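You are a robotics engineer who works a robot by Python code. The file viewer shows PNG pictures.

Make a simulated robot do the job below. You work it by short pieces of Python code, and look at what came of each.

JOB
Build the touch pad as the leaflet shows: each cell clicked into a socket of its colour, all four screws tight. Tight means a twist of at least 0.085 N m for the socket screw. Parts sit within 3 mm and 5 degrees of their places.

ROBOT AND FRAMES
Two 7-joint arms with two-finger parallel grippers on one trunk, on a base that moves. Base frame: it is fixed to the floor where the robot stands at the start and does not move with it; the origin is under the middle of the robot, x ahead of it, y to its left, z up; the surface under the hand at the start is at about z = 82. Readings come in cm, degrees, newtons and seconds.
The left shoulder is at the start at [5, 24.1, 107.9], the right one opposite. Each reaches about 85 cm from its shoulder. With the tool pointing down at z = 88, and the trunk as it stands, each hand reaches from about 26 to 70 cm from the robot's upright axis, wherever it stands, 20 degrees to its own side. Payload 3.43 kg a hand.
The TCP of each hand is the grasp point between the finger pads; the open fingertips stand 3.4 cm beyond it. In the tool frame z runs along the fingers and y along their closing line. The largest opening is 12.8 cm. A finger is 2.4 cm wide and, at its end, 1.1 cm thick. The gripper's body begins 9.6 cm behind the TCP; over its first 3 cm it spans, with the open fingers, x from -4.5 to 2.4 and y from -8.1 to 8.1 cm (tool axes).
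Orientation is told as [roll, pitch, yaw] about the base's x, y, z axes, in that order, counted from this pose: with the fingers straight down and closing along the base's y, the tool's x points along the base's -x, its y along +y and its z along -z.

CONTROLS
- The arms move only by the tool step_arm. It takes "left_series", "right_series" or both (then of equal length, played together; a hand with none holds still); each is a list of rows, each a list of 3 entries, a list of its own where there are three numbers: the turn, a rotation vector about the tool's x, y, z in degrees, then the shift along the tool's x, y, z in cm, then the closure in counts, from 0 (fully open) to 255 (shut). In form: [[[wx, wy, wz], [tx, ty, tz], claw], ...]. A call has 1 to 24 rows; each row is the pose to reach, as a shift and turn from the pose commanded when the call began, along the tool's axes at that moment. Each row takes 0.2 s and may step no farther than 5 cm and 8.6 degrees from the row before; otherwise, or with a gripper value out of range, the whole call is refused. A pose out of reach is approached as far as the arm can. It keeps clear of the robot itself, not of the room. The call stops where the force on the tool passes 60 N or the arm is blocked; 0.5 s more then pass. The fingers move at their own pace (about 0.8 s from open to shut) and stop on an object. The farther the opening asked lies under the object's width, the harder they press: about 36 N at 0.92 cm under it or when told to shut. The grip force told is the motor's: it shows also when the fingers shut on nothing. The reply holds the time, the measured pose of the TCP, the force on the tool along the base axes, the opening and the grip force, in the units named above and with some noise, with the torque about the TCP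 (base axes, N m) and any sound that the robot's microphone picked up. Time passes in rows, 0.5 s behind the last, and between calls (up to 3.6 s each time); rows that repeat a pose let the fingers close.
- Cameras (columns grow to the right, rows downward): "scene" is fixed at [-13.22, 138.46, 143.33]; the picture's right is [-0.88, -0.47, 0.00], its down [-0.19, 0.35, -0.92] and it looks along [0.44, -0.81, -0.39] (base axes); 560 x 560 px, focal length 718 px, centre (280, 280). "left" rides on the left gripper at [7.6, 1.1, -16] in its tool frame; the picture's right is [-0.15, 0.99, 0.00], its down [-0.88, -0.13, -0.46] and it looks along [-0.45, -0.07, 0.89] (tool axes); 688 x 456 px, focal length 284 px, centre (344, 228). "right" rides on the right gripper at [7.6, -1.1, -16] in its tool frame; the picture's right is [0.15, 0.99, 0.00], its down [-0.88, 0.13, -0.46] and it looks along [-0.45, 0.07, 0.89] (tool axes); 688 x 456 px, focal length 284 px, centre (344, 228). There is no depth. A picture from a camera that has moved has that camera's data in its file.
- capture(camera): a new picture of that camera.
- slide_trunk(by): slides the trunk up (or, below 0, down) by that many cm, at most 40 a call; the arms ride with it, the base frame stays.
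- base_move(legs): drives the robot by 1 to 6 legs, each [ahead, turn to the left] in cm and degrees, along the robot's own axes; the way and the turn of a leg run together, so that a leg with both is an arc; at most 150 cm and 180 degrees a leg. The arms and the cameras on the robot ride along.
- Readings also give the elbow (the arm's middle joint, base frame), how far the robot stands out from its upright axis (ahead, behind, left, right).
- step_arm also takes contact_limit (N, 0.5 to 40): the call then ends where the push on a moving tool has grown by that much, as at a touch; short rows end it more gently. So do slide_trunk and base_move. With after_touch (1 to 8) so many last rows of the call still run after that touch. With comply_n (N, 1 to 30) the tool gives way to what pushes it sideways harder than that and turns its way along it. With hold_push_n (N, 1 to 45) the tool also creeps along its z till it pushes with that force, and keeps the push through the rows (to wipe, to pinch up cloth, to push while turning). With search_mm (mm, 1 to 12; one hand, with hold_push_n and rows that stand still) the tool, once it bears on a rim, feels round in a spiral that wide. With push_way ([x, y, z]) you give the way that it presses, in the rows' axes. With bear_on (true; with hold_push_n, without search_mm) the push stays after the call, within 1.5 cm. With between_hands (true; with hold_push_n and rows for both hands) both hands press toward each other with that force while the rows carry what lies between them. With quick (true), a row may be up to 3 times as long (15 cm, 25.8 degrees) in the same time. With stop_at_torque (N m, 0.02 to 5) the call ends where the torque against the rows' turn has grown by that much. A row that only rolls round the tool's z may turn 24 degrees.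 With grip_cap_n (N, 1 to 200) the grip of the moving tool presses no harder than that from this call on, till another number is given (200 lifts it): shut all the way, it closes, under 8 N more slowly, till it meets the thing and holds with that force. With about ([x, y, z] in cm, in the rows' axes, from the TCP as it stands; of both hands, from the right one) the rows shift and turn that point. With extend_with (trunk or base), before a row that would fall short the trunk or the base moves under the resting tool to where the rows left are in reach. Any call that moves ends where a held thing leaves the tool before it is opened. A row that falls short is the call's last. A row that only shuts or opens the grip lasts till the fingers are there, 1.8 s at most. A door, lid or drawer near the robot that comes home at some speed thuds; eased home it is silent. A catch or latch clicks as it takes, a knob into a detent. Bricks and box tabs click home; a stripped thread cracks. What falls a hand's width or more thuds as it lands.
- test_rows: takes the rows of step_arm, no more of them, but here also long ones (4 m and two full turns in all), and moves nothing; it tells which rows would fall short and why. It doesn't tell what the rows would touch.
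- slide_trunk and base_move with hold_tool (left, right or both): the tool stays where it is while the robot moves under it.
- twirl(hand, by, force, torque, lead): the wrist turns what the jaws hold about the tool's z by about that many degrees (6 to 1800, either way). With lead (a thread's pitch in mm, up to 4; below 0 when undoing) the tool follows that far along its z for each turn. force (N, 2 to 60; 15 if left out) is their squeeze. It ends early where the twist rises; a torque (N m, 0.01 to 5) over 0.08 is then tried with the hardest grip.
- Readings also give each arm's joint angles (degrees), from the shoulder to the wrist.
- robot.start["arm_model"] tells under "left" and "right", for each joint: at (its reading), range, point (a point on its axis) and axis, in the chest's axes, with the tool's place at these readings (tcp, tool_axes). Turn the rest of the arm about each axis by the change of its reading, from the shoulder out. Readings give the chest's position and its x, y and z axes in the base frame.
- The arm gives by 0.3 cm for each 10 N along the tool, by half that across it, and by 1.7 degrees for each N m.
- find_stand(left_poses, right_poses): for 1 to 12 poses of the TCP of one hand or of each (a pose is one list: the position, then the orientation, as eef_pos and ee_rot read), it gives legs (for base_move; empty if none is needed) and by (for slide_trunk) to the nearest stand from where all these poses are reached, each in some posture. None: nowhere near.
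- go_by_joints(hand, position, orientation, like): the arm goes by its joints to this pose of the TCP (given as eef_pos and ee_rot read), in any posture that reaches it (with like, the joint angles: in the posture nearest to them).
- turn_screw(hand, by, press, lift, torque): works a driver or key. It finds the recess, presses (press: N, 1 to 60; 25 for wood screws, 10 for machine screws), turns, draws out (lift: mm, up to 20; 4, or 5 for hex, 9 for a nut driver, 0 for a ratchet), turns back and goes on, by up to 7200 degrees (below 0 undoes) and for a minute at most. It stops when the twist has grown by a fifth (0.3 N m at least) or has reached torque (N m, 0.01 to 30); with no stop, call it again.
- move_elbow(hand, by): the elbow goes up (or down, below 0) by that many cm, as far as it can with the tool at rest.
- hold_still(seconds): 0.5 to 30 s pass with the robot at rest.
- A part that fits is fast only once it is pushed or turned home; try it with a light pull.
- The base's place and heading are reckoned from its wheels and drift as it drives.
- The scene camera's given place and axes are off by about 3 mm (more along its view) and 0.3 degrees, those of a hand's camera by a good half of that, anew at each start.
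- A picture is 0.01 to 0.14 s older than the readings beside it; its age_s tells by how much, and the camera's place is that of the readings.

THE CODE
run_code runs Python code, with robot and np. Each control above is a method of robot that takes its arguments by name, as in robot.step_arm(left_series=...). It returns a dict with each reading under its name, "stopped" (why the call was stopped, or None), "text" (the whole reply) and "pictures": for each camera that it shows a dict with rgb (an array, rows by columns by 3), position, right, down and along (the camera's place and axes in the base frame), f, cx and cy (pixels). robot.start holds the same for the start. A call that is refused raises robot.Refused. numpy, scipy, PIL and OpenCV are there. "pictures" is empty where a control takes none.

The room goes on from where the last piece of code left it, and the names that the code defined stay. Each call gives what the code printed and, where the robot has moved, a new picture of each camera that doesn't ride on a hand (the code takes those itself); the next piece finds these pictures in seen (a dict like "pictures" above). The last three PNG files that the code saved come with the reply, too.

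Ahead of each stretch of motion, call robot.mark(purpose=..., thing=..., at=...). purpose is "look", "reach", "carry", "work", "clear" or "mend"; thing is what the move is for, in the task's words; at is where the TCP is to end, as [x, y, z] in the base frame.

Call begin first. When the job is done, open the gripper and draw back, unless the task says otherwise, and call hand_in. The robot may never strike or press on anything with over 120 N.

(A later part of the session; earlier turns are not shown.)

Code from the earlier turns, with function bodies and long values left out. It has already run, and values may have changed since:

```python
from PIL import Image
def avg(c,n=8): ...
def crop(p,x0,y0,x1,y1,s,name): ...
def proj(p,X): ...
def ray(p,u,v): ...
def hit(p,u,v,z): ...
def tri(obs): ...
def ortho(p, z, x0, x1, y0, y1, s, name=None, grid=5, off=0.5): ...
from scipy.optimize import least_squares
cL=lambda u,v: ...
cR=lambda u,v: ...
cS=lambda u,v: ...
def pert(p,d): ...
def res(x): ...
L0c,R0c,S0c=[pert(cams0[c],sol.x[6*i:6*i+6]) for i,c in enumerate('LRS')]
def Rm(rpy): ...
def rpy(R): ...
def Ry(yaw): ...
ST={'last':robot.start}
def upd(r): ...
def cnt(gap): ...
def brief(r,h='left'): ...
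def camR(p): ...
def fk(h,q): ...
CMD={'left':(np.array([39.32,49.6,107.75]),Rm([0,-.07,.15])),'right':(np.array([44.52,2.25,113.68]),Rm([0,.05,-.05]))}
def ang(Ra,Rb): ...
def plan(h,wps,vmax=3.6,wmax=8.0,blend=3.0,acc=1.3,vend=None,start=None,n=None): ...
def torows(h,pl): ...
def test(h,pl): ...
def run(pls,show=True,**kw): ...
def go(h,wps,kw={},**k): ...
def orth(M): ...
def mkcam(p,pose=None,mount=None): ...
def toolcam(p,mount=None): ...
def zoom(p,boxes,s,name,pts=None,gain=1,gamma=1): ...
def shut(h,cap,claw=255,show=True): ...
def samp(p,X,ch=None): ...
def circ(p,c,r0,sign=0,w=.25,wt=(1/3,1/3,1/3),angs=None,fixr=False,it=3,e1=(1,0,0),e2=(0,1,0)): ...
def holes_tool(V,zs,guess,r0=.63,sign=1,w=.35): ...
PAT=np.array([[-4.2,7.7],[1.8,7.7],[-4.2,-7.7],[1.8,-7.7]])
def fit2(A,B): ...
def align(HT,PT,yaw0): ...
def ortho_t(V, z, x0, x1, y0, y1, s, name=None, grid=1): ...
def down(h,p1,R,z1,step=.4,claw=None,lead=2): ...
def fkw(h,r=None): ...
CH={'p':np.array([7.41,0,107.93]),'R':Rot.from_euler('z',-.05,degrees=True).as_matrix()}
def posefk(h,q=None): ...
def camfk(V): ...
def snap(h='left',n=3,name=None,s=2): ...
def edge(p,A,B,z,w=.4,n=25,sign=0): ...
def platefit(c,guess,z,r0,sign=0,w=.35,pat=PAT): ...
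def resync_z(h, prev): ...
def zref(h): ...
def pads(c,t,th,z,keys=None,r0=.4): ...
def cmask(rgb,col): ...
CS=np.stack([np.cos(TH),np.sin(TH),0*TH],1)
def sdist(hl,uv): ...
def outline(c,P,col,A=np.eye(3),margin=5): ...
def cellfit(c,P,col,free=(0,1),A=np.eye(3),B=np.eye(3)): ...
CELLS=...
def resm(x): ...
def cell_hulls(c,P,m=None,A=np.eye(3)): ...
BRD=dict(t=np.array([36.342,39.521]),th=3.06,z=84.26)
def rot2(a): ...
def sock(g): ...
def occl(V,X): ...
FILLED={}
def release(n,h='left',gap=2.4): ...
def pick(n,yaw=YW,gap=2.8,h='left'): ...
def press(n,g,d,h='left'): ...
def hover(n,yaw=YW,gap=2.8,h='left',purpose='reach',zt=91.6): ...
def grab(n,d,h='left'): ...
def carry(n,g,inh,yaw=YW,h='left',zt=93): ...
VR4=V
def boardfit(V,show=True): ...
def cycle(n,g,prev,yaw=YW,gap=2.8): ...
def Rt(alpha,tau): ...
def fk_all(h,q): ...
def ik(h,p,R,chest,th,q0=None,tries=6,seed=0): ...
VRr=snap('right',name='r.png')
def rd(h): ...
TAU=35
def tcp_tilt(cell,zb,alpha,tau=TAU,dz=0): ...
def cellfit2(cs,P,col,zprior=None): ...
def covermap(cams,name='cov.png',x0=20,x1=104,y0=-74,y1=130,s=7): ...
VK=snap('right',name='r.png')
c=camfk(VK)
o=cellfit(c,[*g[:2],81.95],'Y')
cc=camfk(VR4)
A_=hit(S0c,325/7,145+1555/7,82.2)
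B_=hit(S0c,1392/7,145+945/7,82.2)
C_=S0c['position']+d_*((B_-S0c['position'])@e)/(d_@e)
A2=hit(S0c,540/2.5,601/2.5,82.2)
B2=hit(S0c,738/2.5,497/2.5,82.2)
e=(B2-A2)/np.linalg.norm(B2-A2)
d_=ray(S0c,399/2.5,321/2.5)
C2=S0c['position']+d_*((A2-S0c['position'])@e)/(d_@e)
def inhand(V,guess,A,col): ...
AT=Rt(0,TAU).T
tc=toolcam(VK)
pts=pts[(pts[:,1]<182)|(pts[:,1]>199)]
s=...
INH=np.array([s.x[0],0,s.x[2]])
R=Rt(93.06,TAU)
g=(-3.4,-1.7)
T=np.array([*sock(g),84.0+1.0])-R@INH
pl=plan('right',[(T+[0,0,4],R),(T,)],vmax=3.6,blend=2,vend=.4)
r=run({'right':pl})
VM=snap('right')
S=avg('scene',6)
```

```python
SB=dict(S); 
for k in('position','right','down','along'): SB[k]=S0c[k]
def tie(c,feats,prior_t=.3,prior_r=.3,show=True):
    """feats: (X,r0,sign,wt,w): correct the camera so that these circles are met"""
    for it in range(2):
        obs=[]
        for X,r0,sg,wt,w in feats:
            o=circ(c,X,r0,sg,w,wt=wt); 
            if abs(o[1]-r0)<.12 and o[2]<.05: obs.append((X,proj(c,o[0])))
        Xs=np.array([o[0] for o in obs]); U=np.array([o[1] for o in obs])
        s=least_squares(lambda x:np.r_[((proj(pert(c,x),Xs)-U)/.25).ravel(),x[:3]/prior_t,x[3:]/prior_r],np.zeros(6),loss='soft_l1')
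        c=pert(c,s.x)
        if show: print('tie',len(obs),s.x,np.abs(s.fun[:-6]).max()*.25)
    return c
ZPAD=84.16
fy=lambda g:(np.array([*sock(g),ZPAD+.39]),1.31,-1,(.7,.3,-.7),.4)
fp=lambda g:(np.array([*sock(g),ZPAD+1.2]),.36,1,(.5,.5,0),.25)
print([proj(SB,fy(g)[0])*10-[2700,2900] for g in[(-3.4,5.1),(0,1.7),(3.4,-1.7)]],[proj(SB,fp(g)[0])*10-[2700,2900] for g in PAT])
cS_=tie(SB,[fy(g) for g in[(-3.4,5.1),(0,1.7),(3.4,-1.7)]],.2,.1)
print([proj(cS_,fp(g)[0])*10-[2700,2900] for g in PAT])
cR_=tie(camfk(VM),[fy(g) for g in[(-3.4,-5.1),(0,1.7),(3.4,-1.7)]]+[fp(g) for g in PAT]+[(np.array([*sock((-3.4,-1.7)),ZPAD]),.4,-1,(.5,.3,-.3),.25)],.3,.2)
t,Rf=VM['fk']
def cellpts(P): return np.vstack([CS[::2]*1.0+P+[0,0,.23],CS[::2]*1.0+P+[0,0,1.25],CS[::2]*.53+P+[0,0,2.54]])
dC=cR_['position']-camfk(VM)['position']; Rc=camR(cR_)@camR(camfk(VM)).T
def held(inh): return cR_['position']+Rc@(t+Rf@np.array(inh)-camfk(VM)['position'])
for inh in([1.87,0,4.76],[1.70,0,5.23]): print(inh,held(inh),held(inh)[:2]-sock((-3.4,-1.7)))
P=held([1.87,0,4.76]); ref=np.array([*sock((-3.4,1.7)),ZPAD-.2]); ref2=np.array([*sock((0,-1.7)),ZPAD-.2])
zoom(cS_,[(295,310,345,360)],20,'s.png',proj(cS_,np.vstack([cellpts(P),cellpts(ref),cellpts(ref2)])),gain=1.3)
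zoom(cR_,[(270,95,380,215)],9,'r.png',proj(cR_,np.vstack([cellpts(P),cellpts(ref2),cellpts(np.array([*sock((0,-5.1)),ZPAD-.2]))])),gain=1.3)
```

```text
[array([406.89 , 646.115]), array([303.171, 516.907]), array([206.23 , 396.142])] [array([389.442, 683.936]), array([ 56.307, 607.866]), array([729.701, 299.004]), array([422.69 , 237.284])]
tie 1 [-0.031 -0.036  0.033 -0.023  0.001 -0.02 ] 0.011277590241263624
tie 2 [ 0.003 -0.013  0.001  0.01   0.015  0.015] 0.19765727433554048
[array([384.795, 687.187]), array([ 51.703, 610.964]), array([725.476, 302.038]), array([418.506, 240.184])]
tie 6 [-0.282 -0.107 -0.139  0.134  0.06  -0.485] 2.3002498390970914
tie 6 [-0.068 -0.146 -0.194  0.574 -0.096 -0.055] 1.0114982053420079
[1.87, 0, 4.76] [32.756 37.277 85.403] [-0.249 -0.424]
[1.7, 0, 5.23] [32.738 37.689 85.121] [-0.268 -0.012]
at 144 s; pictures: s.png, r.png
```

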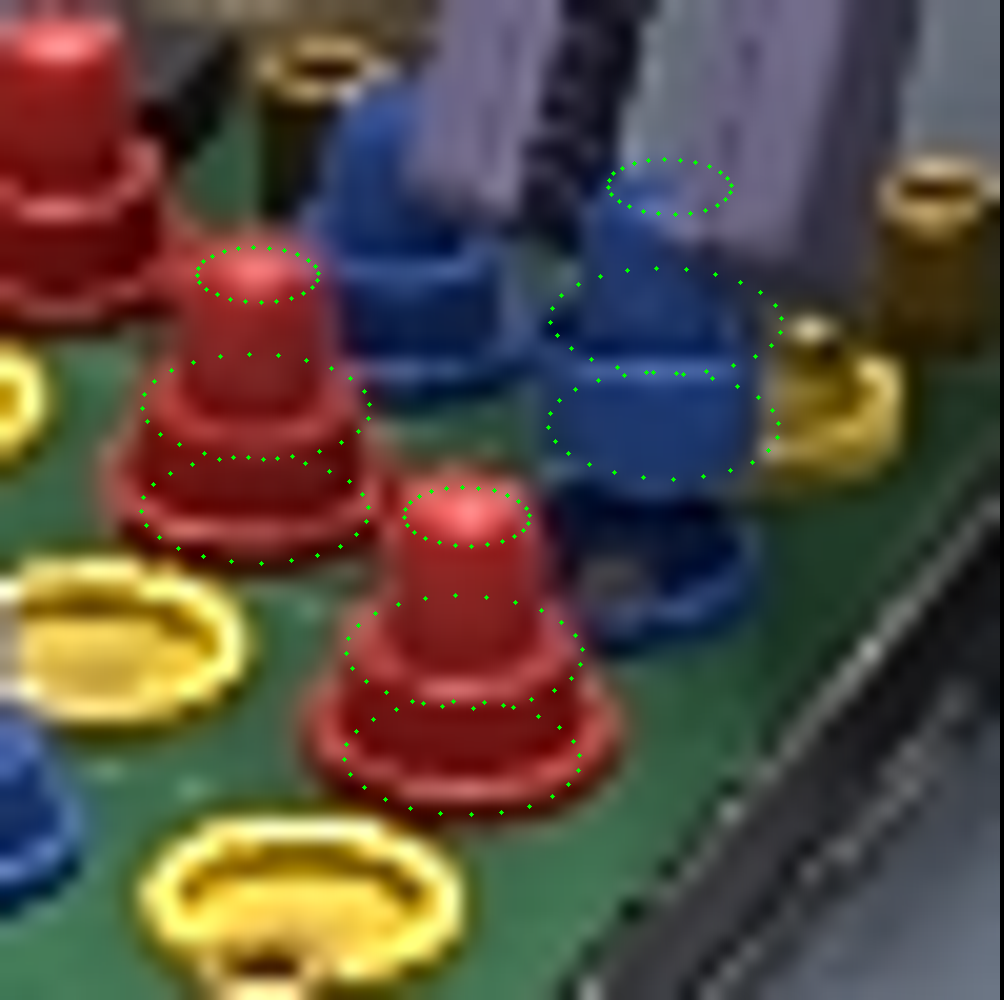

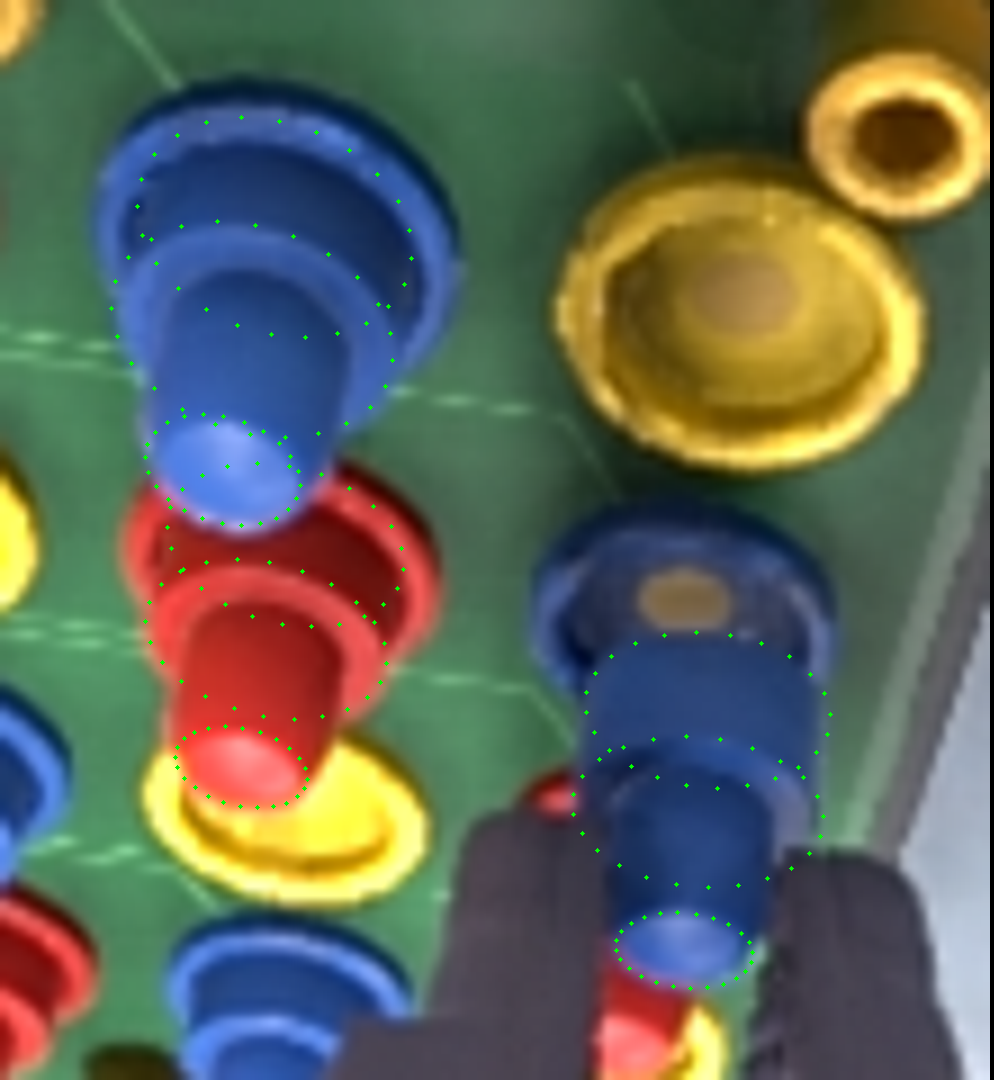

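```python
p0,R=CMD['right']; p1=p0+[.24,.39,-.3]
r=run({'right':down('right',p1,R,p0[2]-.8,lead=2,step=.3)},contact_limit=4)
VN=snap('right'); print(VN['fk'][0]-VM['fk'][0])
S=avg('scene',6)
for k in('position','right','down','along'): S[k]=cS_[k]
def overlay(V,S,g,inh,refs,box_s,box_r):
    c=camfk(V); x=boardfit(V); t,Rf=V['fk']; P=t+Rf@np.array(inh)
    sk=lambda g:np.array([*(x[:2]+rot2(x[2])@np.array(g)),BRD['z']+x[3]])
    d=P-sk(g); print('cell - socket floor',d)
    Pb=np.array([*sock(g),ZPAD])+d
    zoom(S,[box_s],20,'s.png',proj(S,np.vstack([cellpts(Pb)]+[cellpts(np.array([*sock(q),ZPAD-.2])) for q in refs])),gain=1.3)
    zoom(c,[box_r],9,'r.png',proj(c,np.vstack([cellpts(P),CS[::2]*1.31+sk(g)+[0,0,.39]]+[cellpts(sk(q)-[0,0,.2]) for q in refs])),gain=1.3)
    return d
INH=np.array([1.85,0,4.82])
d=overlay(VN,S,(-3.4,-1.7),INH,[(-3.4,1.7),(0,-1.7)],(295,310,345,360),(270,115,380,235))
```

```text
stop: None | t 145.3 | pos [32.8, 36.75, 89.51] rot [-0.1, -34.9, 94.0] F [-0.5, 0.3, -1.0] T [0.0, 0.01, 0.02] gap 1.24 grip 25.2 q [99.0, -8.9, -108.9, 91.5, 75.3, -40.2, 41.0]
    right joints allow a turn about the tool's z of : [160.0, -180.0]
    stops so far : 1
   meas-cmd [ 0.057 -0.039  0.053] [-0.095 -0.087  0.023]
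[ 0.329  0.304 -0.92 ]
board 3 2 [36.426 39.684  2.968 -0.066] res 1.6393633311361455
cell - socket floor [ 0.15  -0.113  0.381]
at 145 s; pictures: scene, s.png, r.png
```

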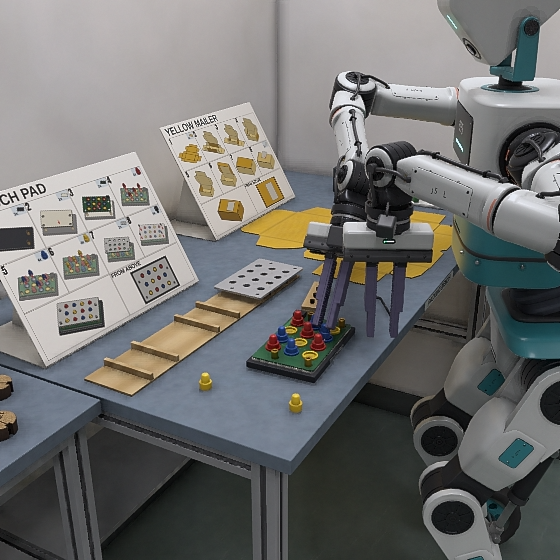

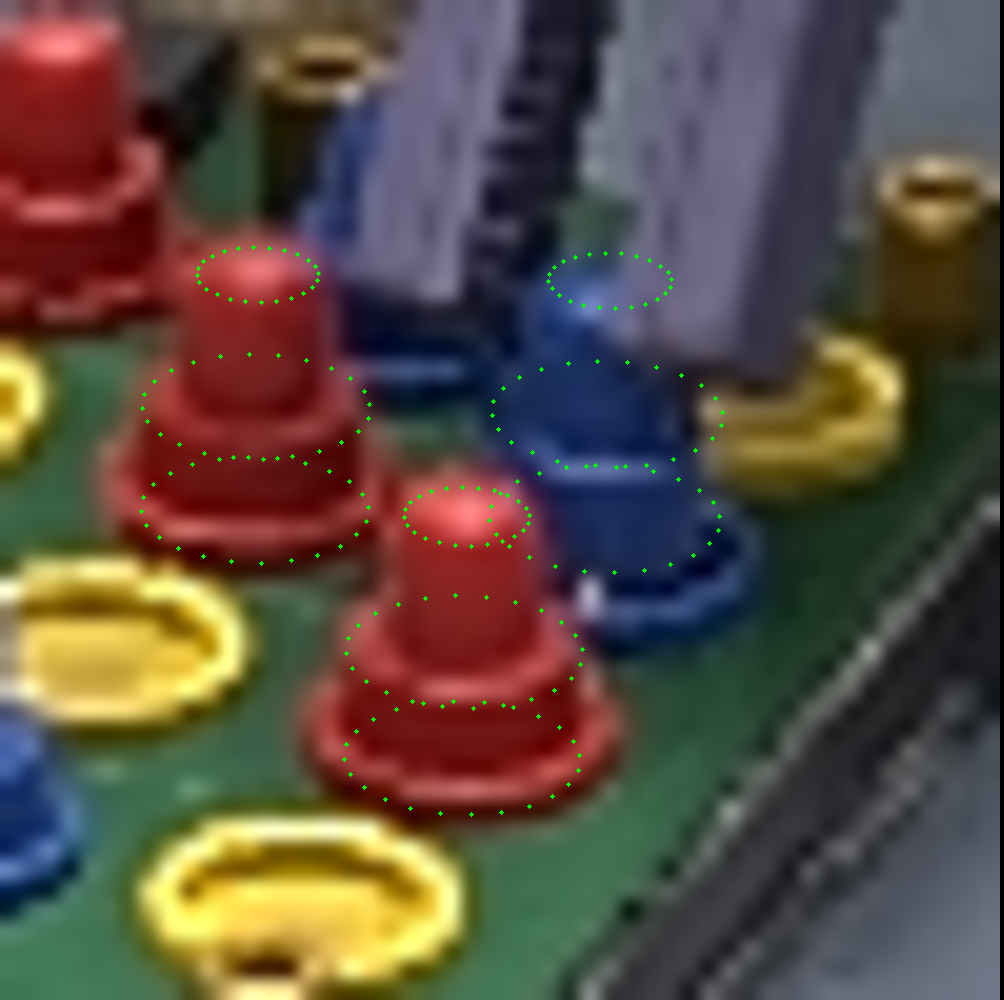

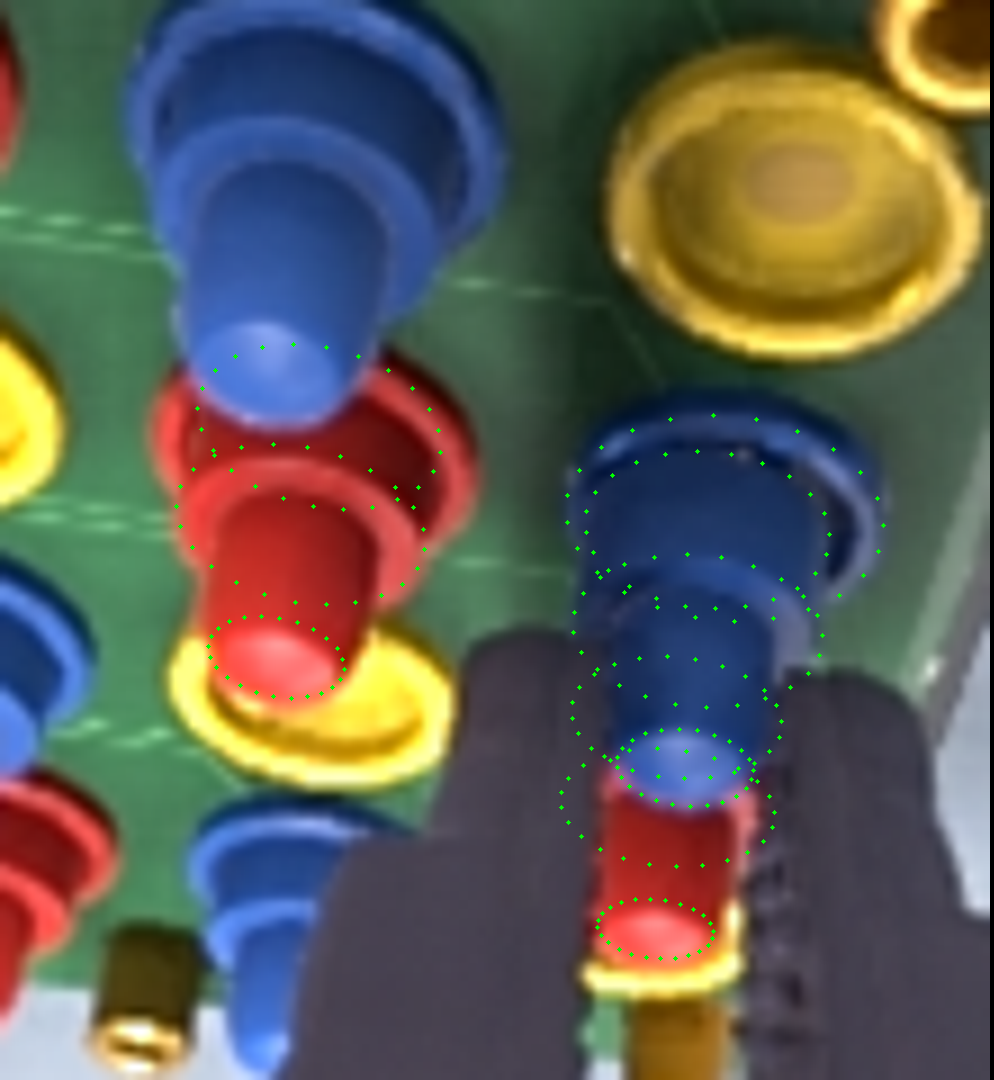

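```python
p0,R=CMD['right']; p1=p0+[-.12,.02,0]; pv=zref('right')
robot.mark(purpose='work',thing='blue cell',at=[round(float(v),1) for v in p1-[0,0,.6]])
r=run({'right':down('right',p1,R,p0[2]-1.0,lead=2,step=.17)},contact_limit=16)
if r['stopped']: resync_z('right',pv)
VO=snap('right'); print(VO['fk'][0]-VN['fk'][0])
S=avg('scene',6)
for k in('position','right','down','along'): S[k]=cS_[k]
d=overlay(VO,S,(-3.4,-1.7),INH,[(-3.4,1.7),(0,-1.7)],(295,310,345,360),(270,115,380,235))
```

```text
stop: None | t 147.1 | pos [32.8, 36.72, 89.1] rot [0.1, -35.5, 94.0] F [-0.4, -2.0, 11.1] T [0.05, 0.01, 0.01] gap 1.24 grip 25.0 q [98.3, -9.0, -109.2, 91.4, 74.0, -39.8, 41.8]
    right joints allow a turn about the tool's z of : [160.0, -130.0]
    heard : snap
    stops so far : 1
   meas-cmd [ 0.177 -0.089  0.643] [0.495 0.109 0.138]
[-0.062  0.104 -0.415]
no features
Traceback (most recent call last):
  File "code64", line 9, in <module>
    d=overlay(VO,S,(-3.4,-1.7),INH,[(-3.4,1.7),(0,-1.7)],(295,310,345,360),(270,115,380,235))
  File "code63", line 10, in overlay
    d=P-sk(g); print('cell - socket floor',d)
        ~~^^^
  File "code63", line 9, in <lambda>
    sk=lambda g:np.array([*(x[:2]+rot2(x[2])@np.array(g)),BRD['z']+x[3]])
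                            ~^^^^
TypeError: 'NoneType' object is not subscriptable
at 147 s; pictures: scene
```

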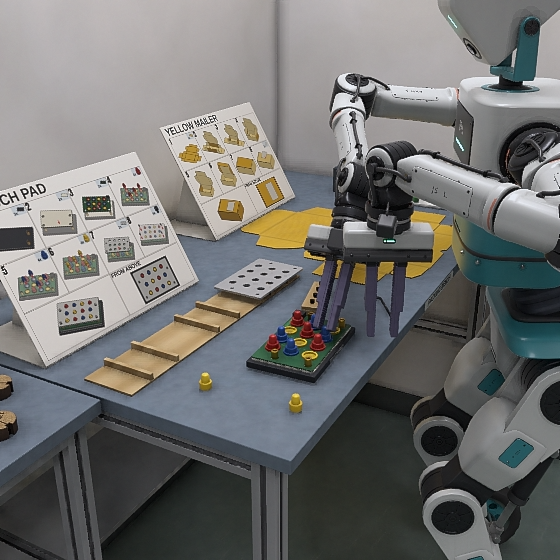

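```python
p0,R=CMD['right']
r=run({'right':[(p0+[0,0,z],R,255) for z in(.4,.7,.78,.78,.78)]})
VP=snap('right'); print(VP['fk'][0]-VO['fk'][0])
S=avg('scene',6)
for k in('position','right','down','along'): S[k]=cS_[k]
zoom(S,[(295,310,345,360)],20,'s.png',proj(S,np.vstack([cellpts(np.array([*sock(q),ZPAD-.2])) for q in [(-3.4,1.7),(0,-1.7),(-3.4,-1.7)]])),gain=1.3)
Image.fromarray(np.hstack([np.array(Image.fromarray(np.clip(V['rgb'][90:235,270:400]*1.2,0,255).astype(np.uint8)).resize((780,870),Image.BICUBIC)) for V in(VO,VP)])).save('r.png')
```

```text
stop: None | t 148.2 | pos [32.64, 36.78, 89.21] rot [0.2, -34.9, 93.9] F [0.6, -0.8, -1.7] T [-0.1, 0.01, -0.01] gap 1.24 grip 25.1 q [99.4, -9.5, -109.5, 91.1, 76.0, -39.6, 41.1]
    left_mean force : [-0.61, -0.19, 0.09]
    right_mean force : [0.07, -0.31, -2.12]
    right joints allow a turn about the tool's z of : [160.0, -160.0]
    stops so far : 1
   meas-cmd [ 0.018 -0.027 -0.027] [-0.109  0.158  0.095]
[-0.119 -0.009  0.234]
at 148 s; pictures: scene, s.png, r.png
```

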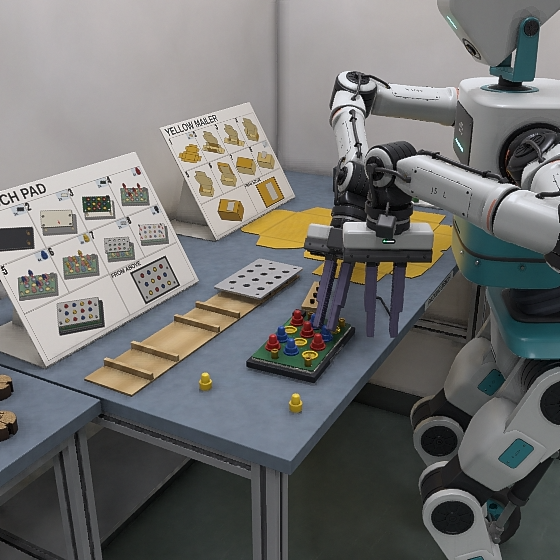

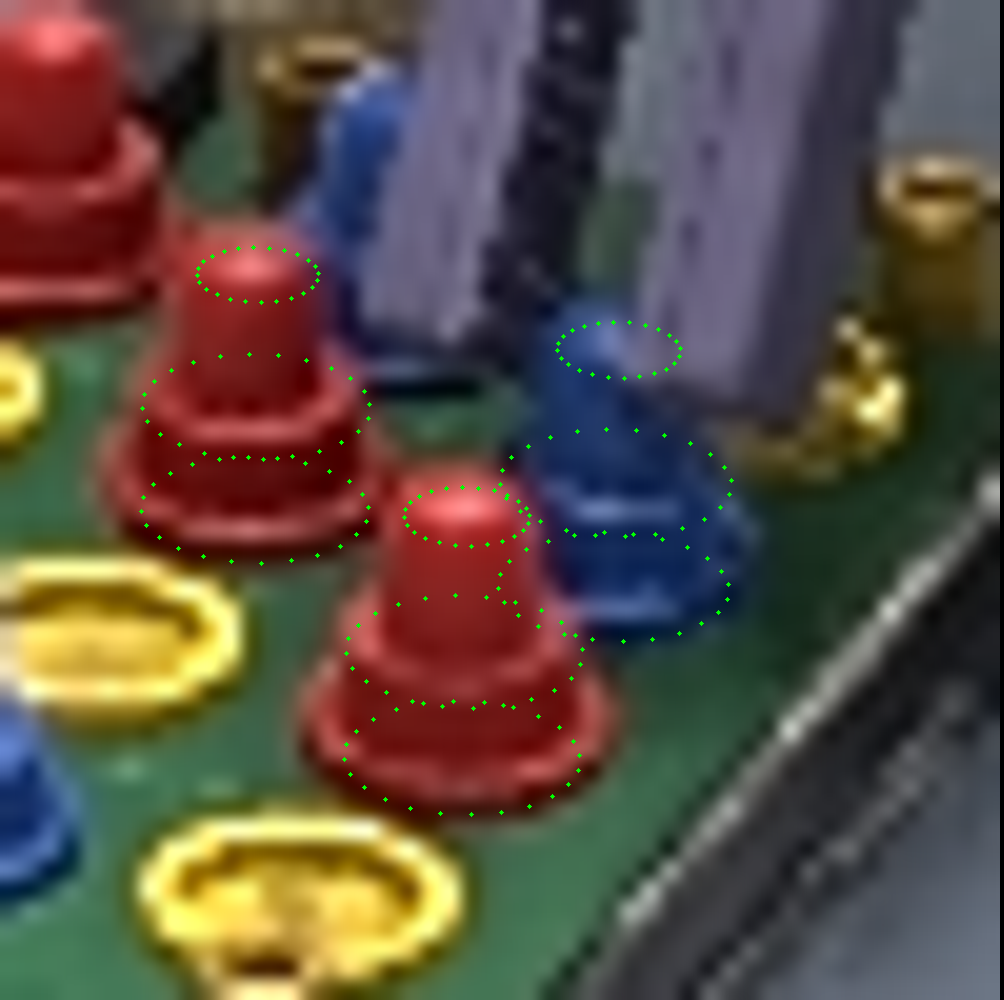

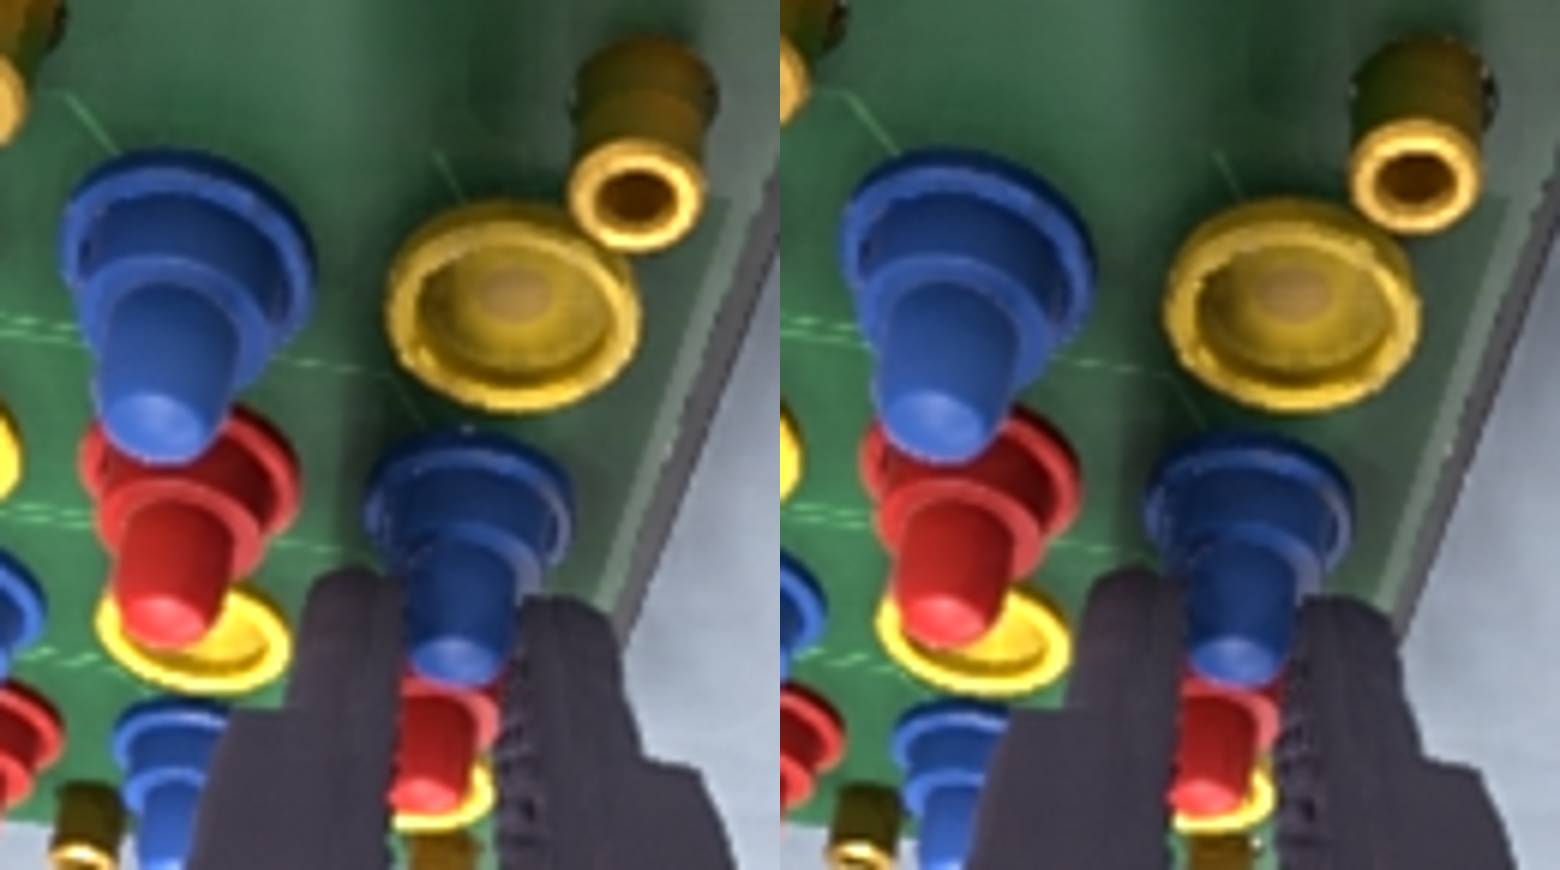

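```python
FILLED[(-3.4,-1.7)]='B4'
release('B4',h='right')
TAU=25; AT=Rt(0,TAU).T
p0,R=CMD['right']; T=tcp_tilt([60.6,-43.5],81.95,-10,TAU,dz=2.6)
robot.mark(purpose='reach',thing='yellow cell',at=[round(float(v),1) for v in T-[0,0,2.6]])
pl=plan('right',[(p0+[0,-1,5],),([45,10,97],Rt(65,30),cnt(3.4)),(T+[0,0,3.5],Rt(-10,TAU)),(T,)],vmax=4,blend=3,vend=.6)
print(len(pl),test('right',pl))
print(ik('right',[39.8,37,89],Rt(93,25),CH['p'],22.72,ST['last']['right_joint angles'],2)[0])
r=run({'right':pl})
VQ=snap('right'); crop(VQ,200,60,500,300,4,'r.png'); print(VQ['fk'][0]-CMD['right'][0],r['chest position'])
print(cellfit(camfk(VQ),[60.6,-43.5,81.95],'Y'),cellfit2([camfk(VQ)],[60.6,-43.5,81.95],'Y'))
```

```text
28 right hand would fall short: row 11, 12, 13, 14, 15, 16, 17 (row 11: joint 4 at its end (1 is at the shoulder); short by 2.1 cm and 3.0 degrees; another posture of the arm reaches the last pose; with extend_with the robot looks for a place from which the rows are in reach)
(np.float64(0.0), 14.1, array([ 83.,  -9., -90.,  74.,  77., -65.,  14.]), array([ 46.,  -2., 111.]))
stop: None | t 152.7 | pos [49.51, -1.99, 96.11] rot [1.0, -28.2, 47.5] F [-0.6, 0.4, 0.0] T [-0.05, 0.01, -0.03] gap 3.46 grip 0.2 q [121.5, 65.5, -119.0, 143.8, 74.1, -62.5, 58.0]
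    right hand out of reach, approached as far as the arm can : row 1 (row 1: joint 4 at its end (1 is at the shoulder); short by 1.0 cm and 1.0 degrees)
    right joints allow a turn about the tool's z of : [110.0, -230.0]
    stops so far : 1
   meas-cmd [-10.548  40.864   6.643] [ 1.934 -2.874 57.071]
[-10.586  40.748   6.443] [7.48, 0.08, 115.06]
(array([ 60.6 , -43.5 ,  81.95]), np.float64(nan), 0) (array([ 60.6 , -43.5 ,  81.95,   0.3 ]), np.float64(1.1614239558976891e-05))
at 153 s; pictures: scene, r.png
```

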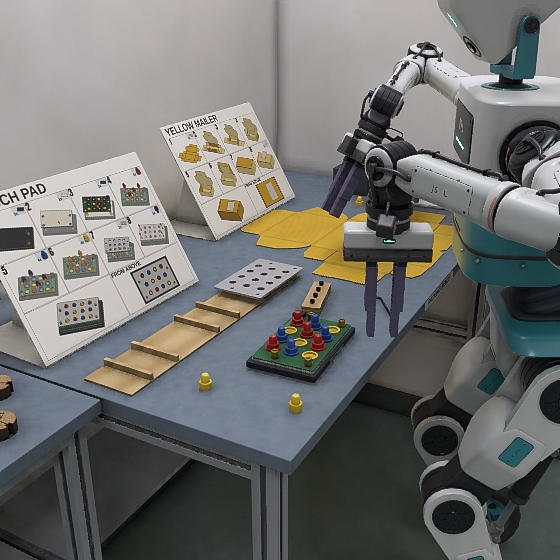

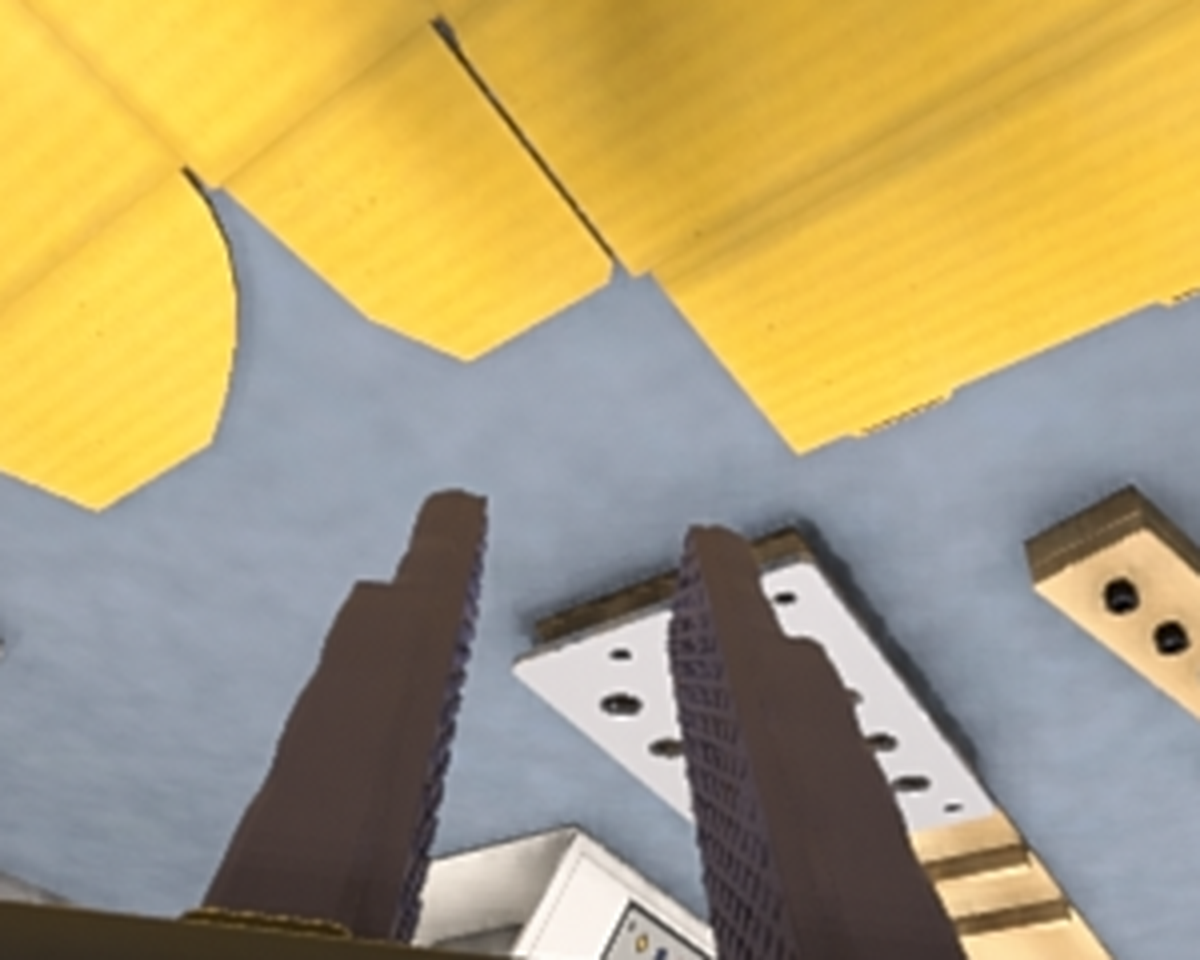

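```python
def sync(h):
    t,R=posefk(h); t2,R2=rd(h); CMD[h]=((t+t2)/2,orth(R+R2))
def safe(h,pl,**kw):
    t=test(h,pl)
    if 'every row' not in t: print(t); raise RuntimeError('reach')
    r=run({h:pl},**kw)
    assert not any('out of reach' in k for k in r),r['text']
    return r
sync('right')
T=tcp_tilt([60.6,-43.5],81.95,-10,TAU,dz=3.5)
pl=plan('right',[([57,-14,95.5],Rt(28,27)),(T+[0,0,3],Rt(-10,TAU)),(T,)],vmax=4,blend=3,vend=.6)
r=safe('right',pl)
VQ=snap('right'); crop(VQ,200,60,500,300,4,'r.png'); print(VQ['fk'][0]-CMD['right'][0],r['chest position'])
print(cellfit(camfk(VQ),[60.6,-43.5,81.95],'Y'),cellfit2([camfk(VQ)],[60.6,-43.5,81.95],'Y'))
```

```text
stop: None | t 156.1 | pos [60.48, -42.95, 90.37] rot [0.2, -25.1, -9.3] F [0.1, 0.7, 0.3] T [0.04, 0.03, 0.02] gap 3.46 grip 0.1 q [120.6, 119.9, -113.3, 115.5, 65.6, -77.7, 30.8]
    right joints allow a turn about the tool's z of : [160.0, -210.0]
    stops so far : 1
   meas-cmd [-0.194 -0.256  0.003] [ 0.161 -0.13  -0.075]
[-0.186 -0.116  0.12 ] [7.44, 0.03, 114.92]
(array([ 60.407, -43.449,  81.95 ]), np.float64(0.17324878892421225), 119) (array([ 60.529, -43.458,  81.795,   0.301]), np.float64(0.11806582640941476))
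at 156 s; pictures: scene, r.png
```

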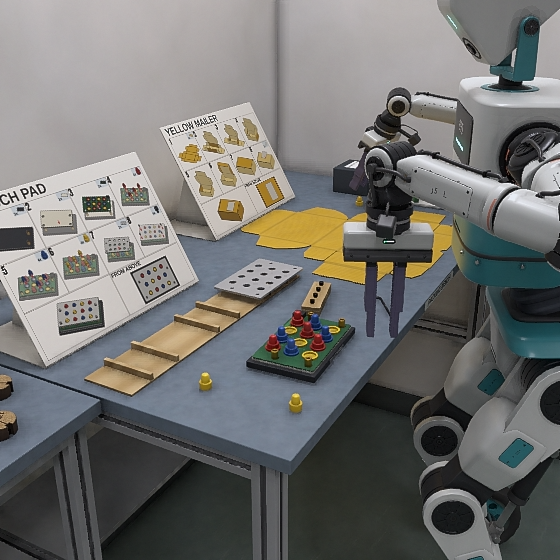

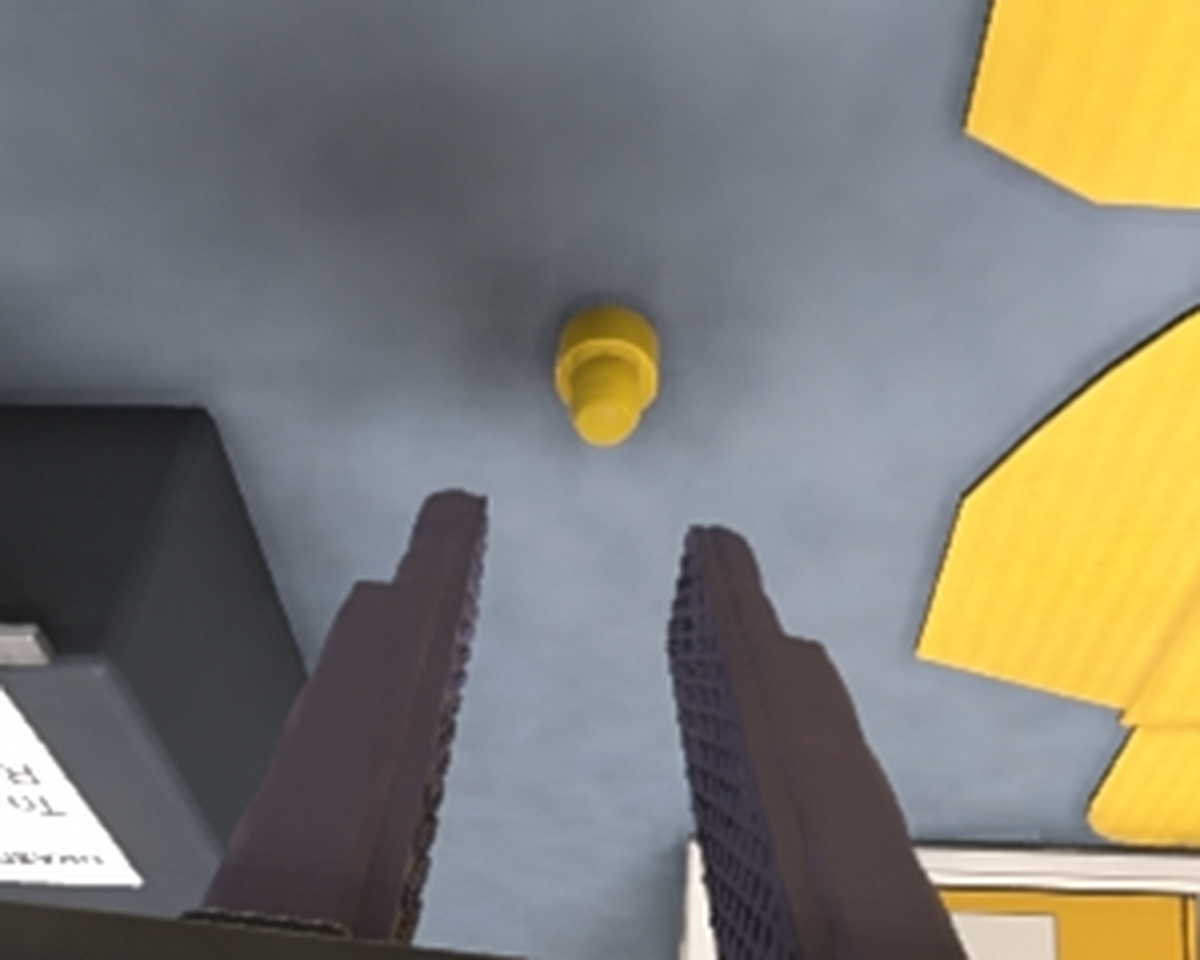

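```python
P=cellfit(camfk(VQ),[60.45,-43.45,81.9],'Y')[0]
T=tcp_tilt(P[:2],81.9,-10,TAU,dz=.1); o=VQ['fk'][0]-CMD['right'][0]; Tc=T-o; p0,R=CMD['right']
r=run({'right':down('right',np.array([*Tc[:2],p0[2]-.5]),R,Tc[2],lead=1,step=.55)},contact_limit=4,show=False); assert not r['stopped']
VR_=snap('right'); c=camfk(VR_); o2=cellfit2([camfk(VQ),c],P,'Y')[0]; o1=cellfit(c,P,'Y')[0]; t,Rf=VR_['fk']
print(t,T,o2,cellfit2([c],P,'Y'),o1)
P3=cellfit(c,[*P[:2],(o2[2]+81.92)/2],'Y')[0]; INH=Rf.T@(P3-t); print(INH,'corner over shoulder',(t+Rf@[1.15,0,3.4])[2]-P3[2]-1.25)
if (t+Rf@[1.15,0,3.4])[2]-P3[2]-1.25>.03:
    r=shut('right',28); INH[1]=0
VS=snap('right'); zoom(toolcam(VS),[(300,150,400,240)],10,'r.png',proj(toolcam(VS),INH+(cellpts(np.zeros(3))@AT.T)))
```

```text
[ 59.873 -43.29   86.923] [ 59.908 -43.357  86.917] [ 60.866 -43.518  81.335   0.776] (array([ 60.378, -43.489,  81.85 ,   0.3  ]), np.float64(0.11576774352250435)) [ 60.324 -43.487  81.9  ]
[ 1.623 -0.12   5.09 ] corner over shoulder 0.48046842349739904
stop: None | t 159.2 | pos [60.41, -42.56, 87.05] rot [0.3, -25.1, -9.2] F [0.3, 0.4, -0.8] T [-0.01, -0.01, 0.01] gap 1.24 grip 24.7 q [120.4, 120.5, -119.6, 114.8, 62.4, -71.9, 32.2]
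    left_mean force : [-0.26, 0.1, -0.03]
    right_mean force : [0.02, -0.13, -0.08]
    right joints allow a turn about the tool's z of : [160.0, -210.0]
    stops so far : 1
   meas-cmd [-0.289 -0.029  0.253] [ 0.25  -0.146  0.067]
at 159 s; pictures: scene, r.png
```

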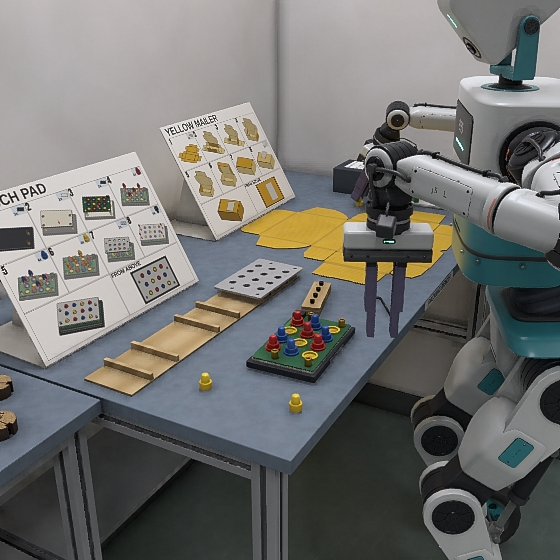

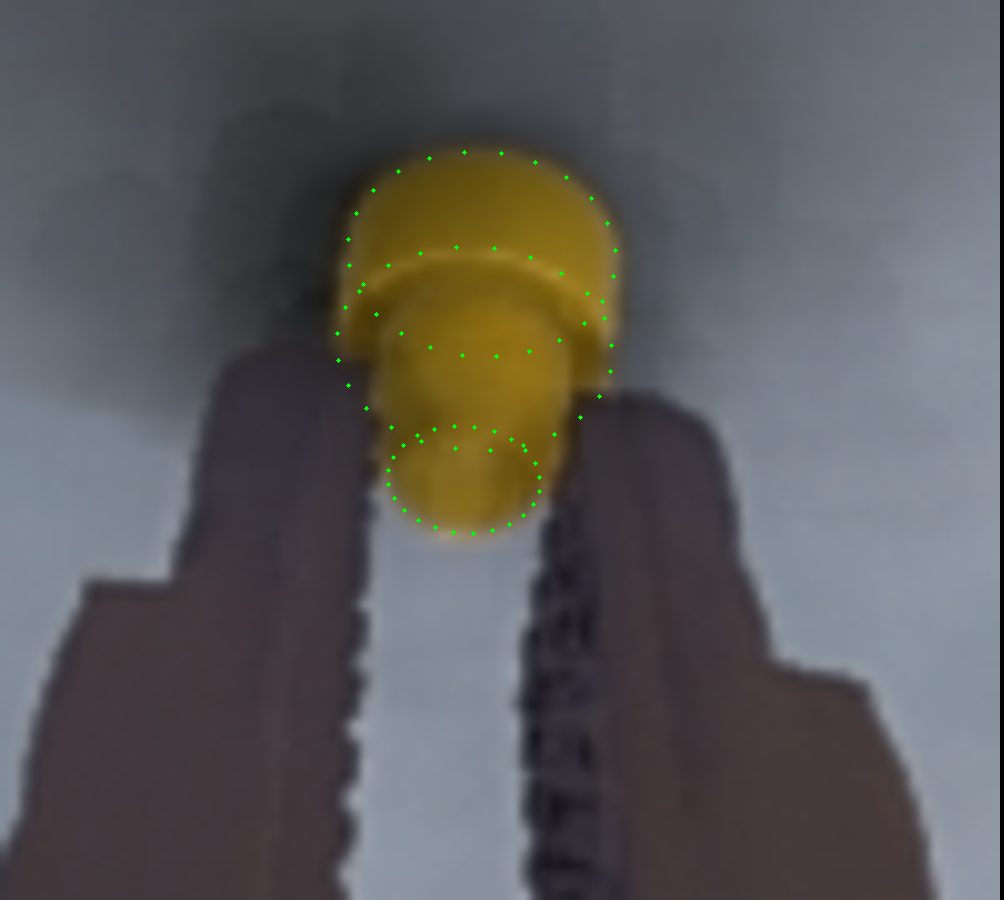

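```python
t,Rf=VR_['fk']; INH=Rf.T@(cellfit(camfk(VR_),[*P[:2],81.88],'Y')[0]-t); INH[1]=0; print(INH)
R=Rt(93.06,TAU); g=(3.4,-1.7)
T=np.array([*sock(g),83.96+1.0])-R@INH+[.15,.1,-.1]; print(T)
robot.mark(purpose='carry',thing='yellow cell',at=[round(float(v),1) for v in T-[0,0,1]])
p0,_=CMD['right']
pl=plan('right',[(p0+[0,0,6],),([58,-14,95],Rt(28,TAU)),([52,12,95],Rt(65,TAU)),(T+[0,0,4],R),(T,)],vmax=4,blend=2,vend=.4)
r=safe('right',pl)
def scene(n=6):
    S=avg('scene',n)
    for k in('position','right','down','along'): S[k]=cS_[k]
    return S
VT=snap('right'); S=scene(); print(VT['fk'][0]-CMD['right'][0],r['chest position'])
d=overlay(VT,S,g,INH,[(0,-1.7),(3.4,1.7)],(275,300,325,350),(310,100,420,220))
```

```text
[1.706 0.    4.771]
[39.971 37.694 89.905]
stop: None | t 166.0 | pos [39.22, 37.95, 90.09] rot [-0.1, -25.0, 93.7] F [-0.4, 0.3, 0.3] T [-0.01, 0.03, 0.01] gap 1.24 grip 24.8 q [96.2, -11.6, -103.8, 72.2, 94.4, -53.3, 14.3]
    right joints allow a turn about the tool's z of : [160.0, -180.0]
    stops so far : 1
   meas-cmd [-0.145 -0.145  0.185] [ 0.005 -0.091 -0.262]
[-0.222 -0.019  0.353] [7.43, 0.01, 114.85]
board 3 2 [36.372 39.722  3.201 -0.081] res 0.3544191490411208
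cell - socket floor [-0.133 -0.069  1.034]
at 166 s; pictures: scene, s.png, r.png
```

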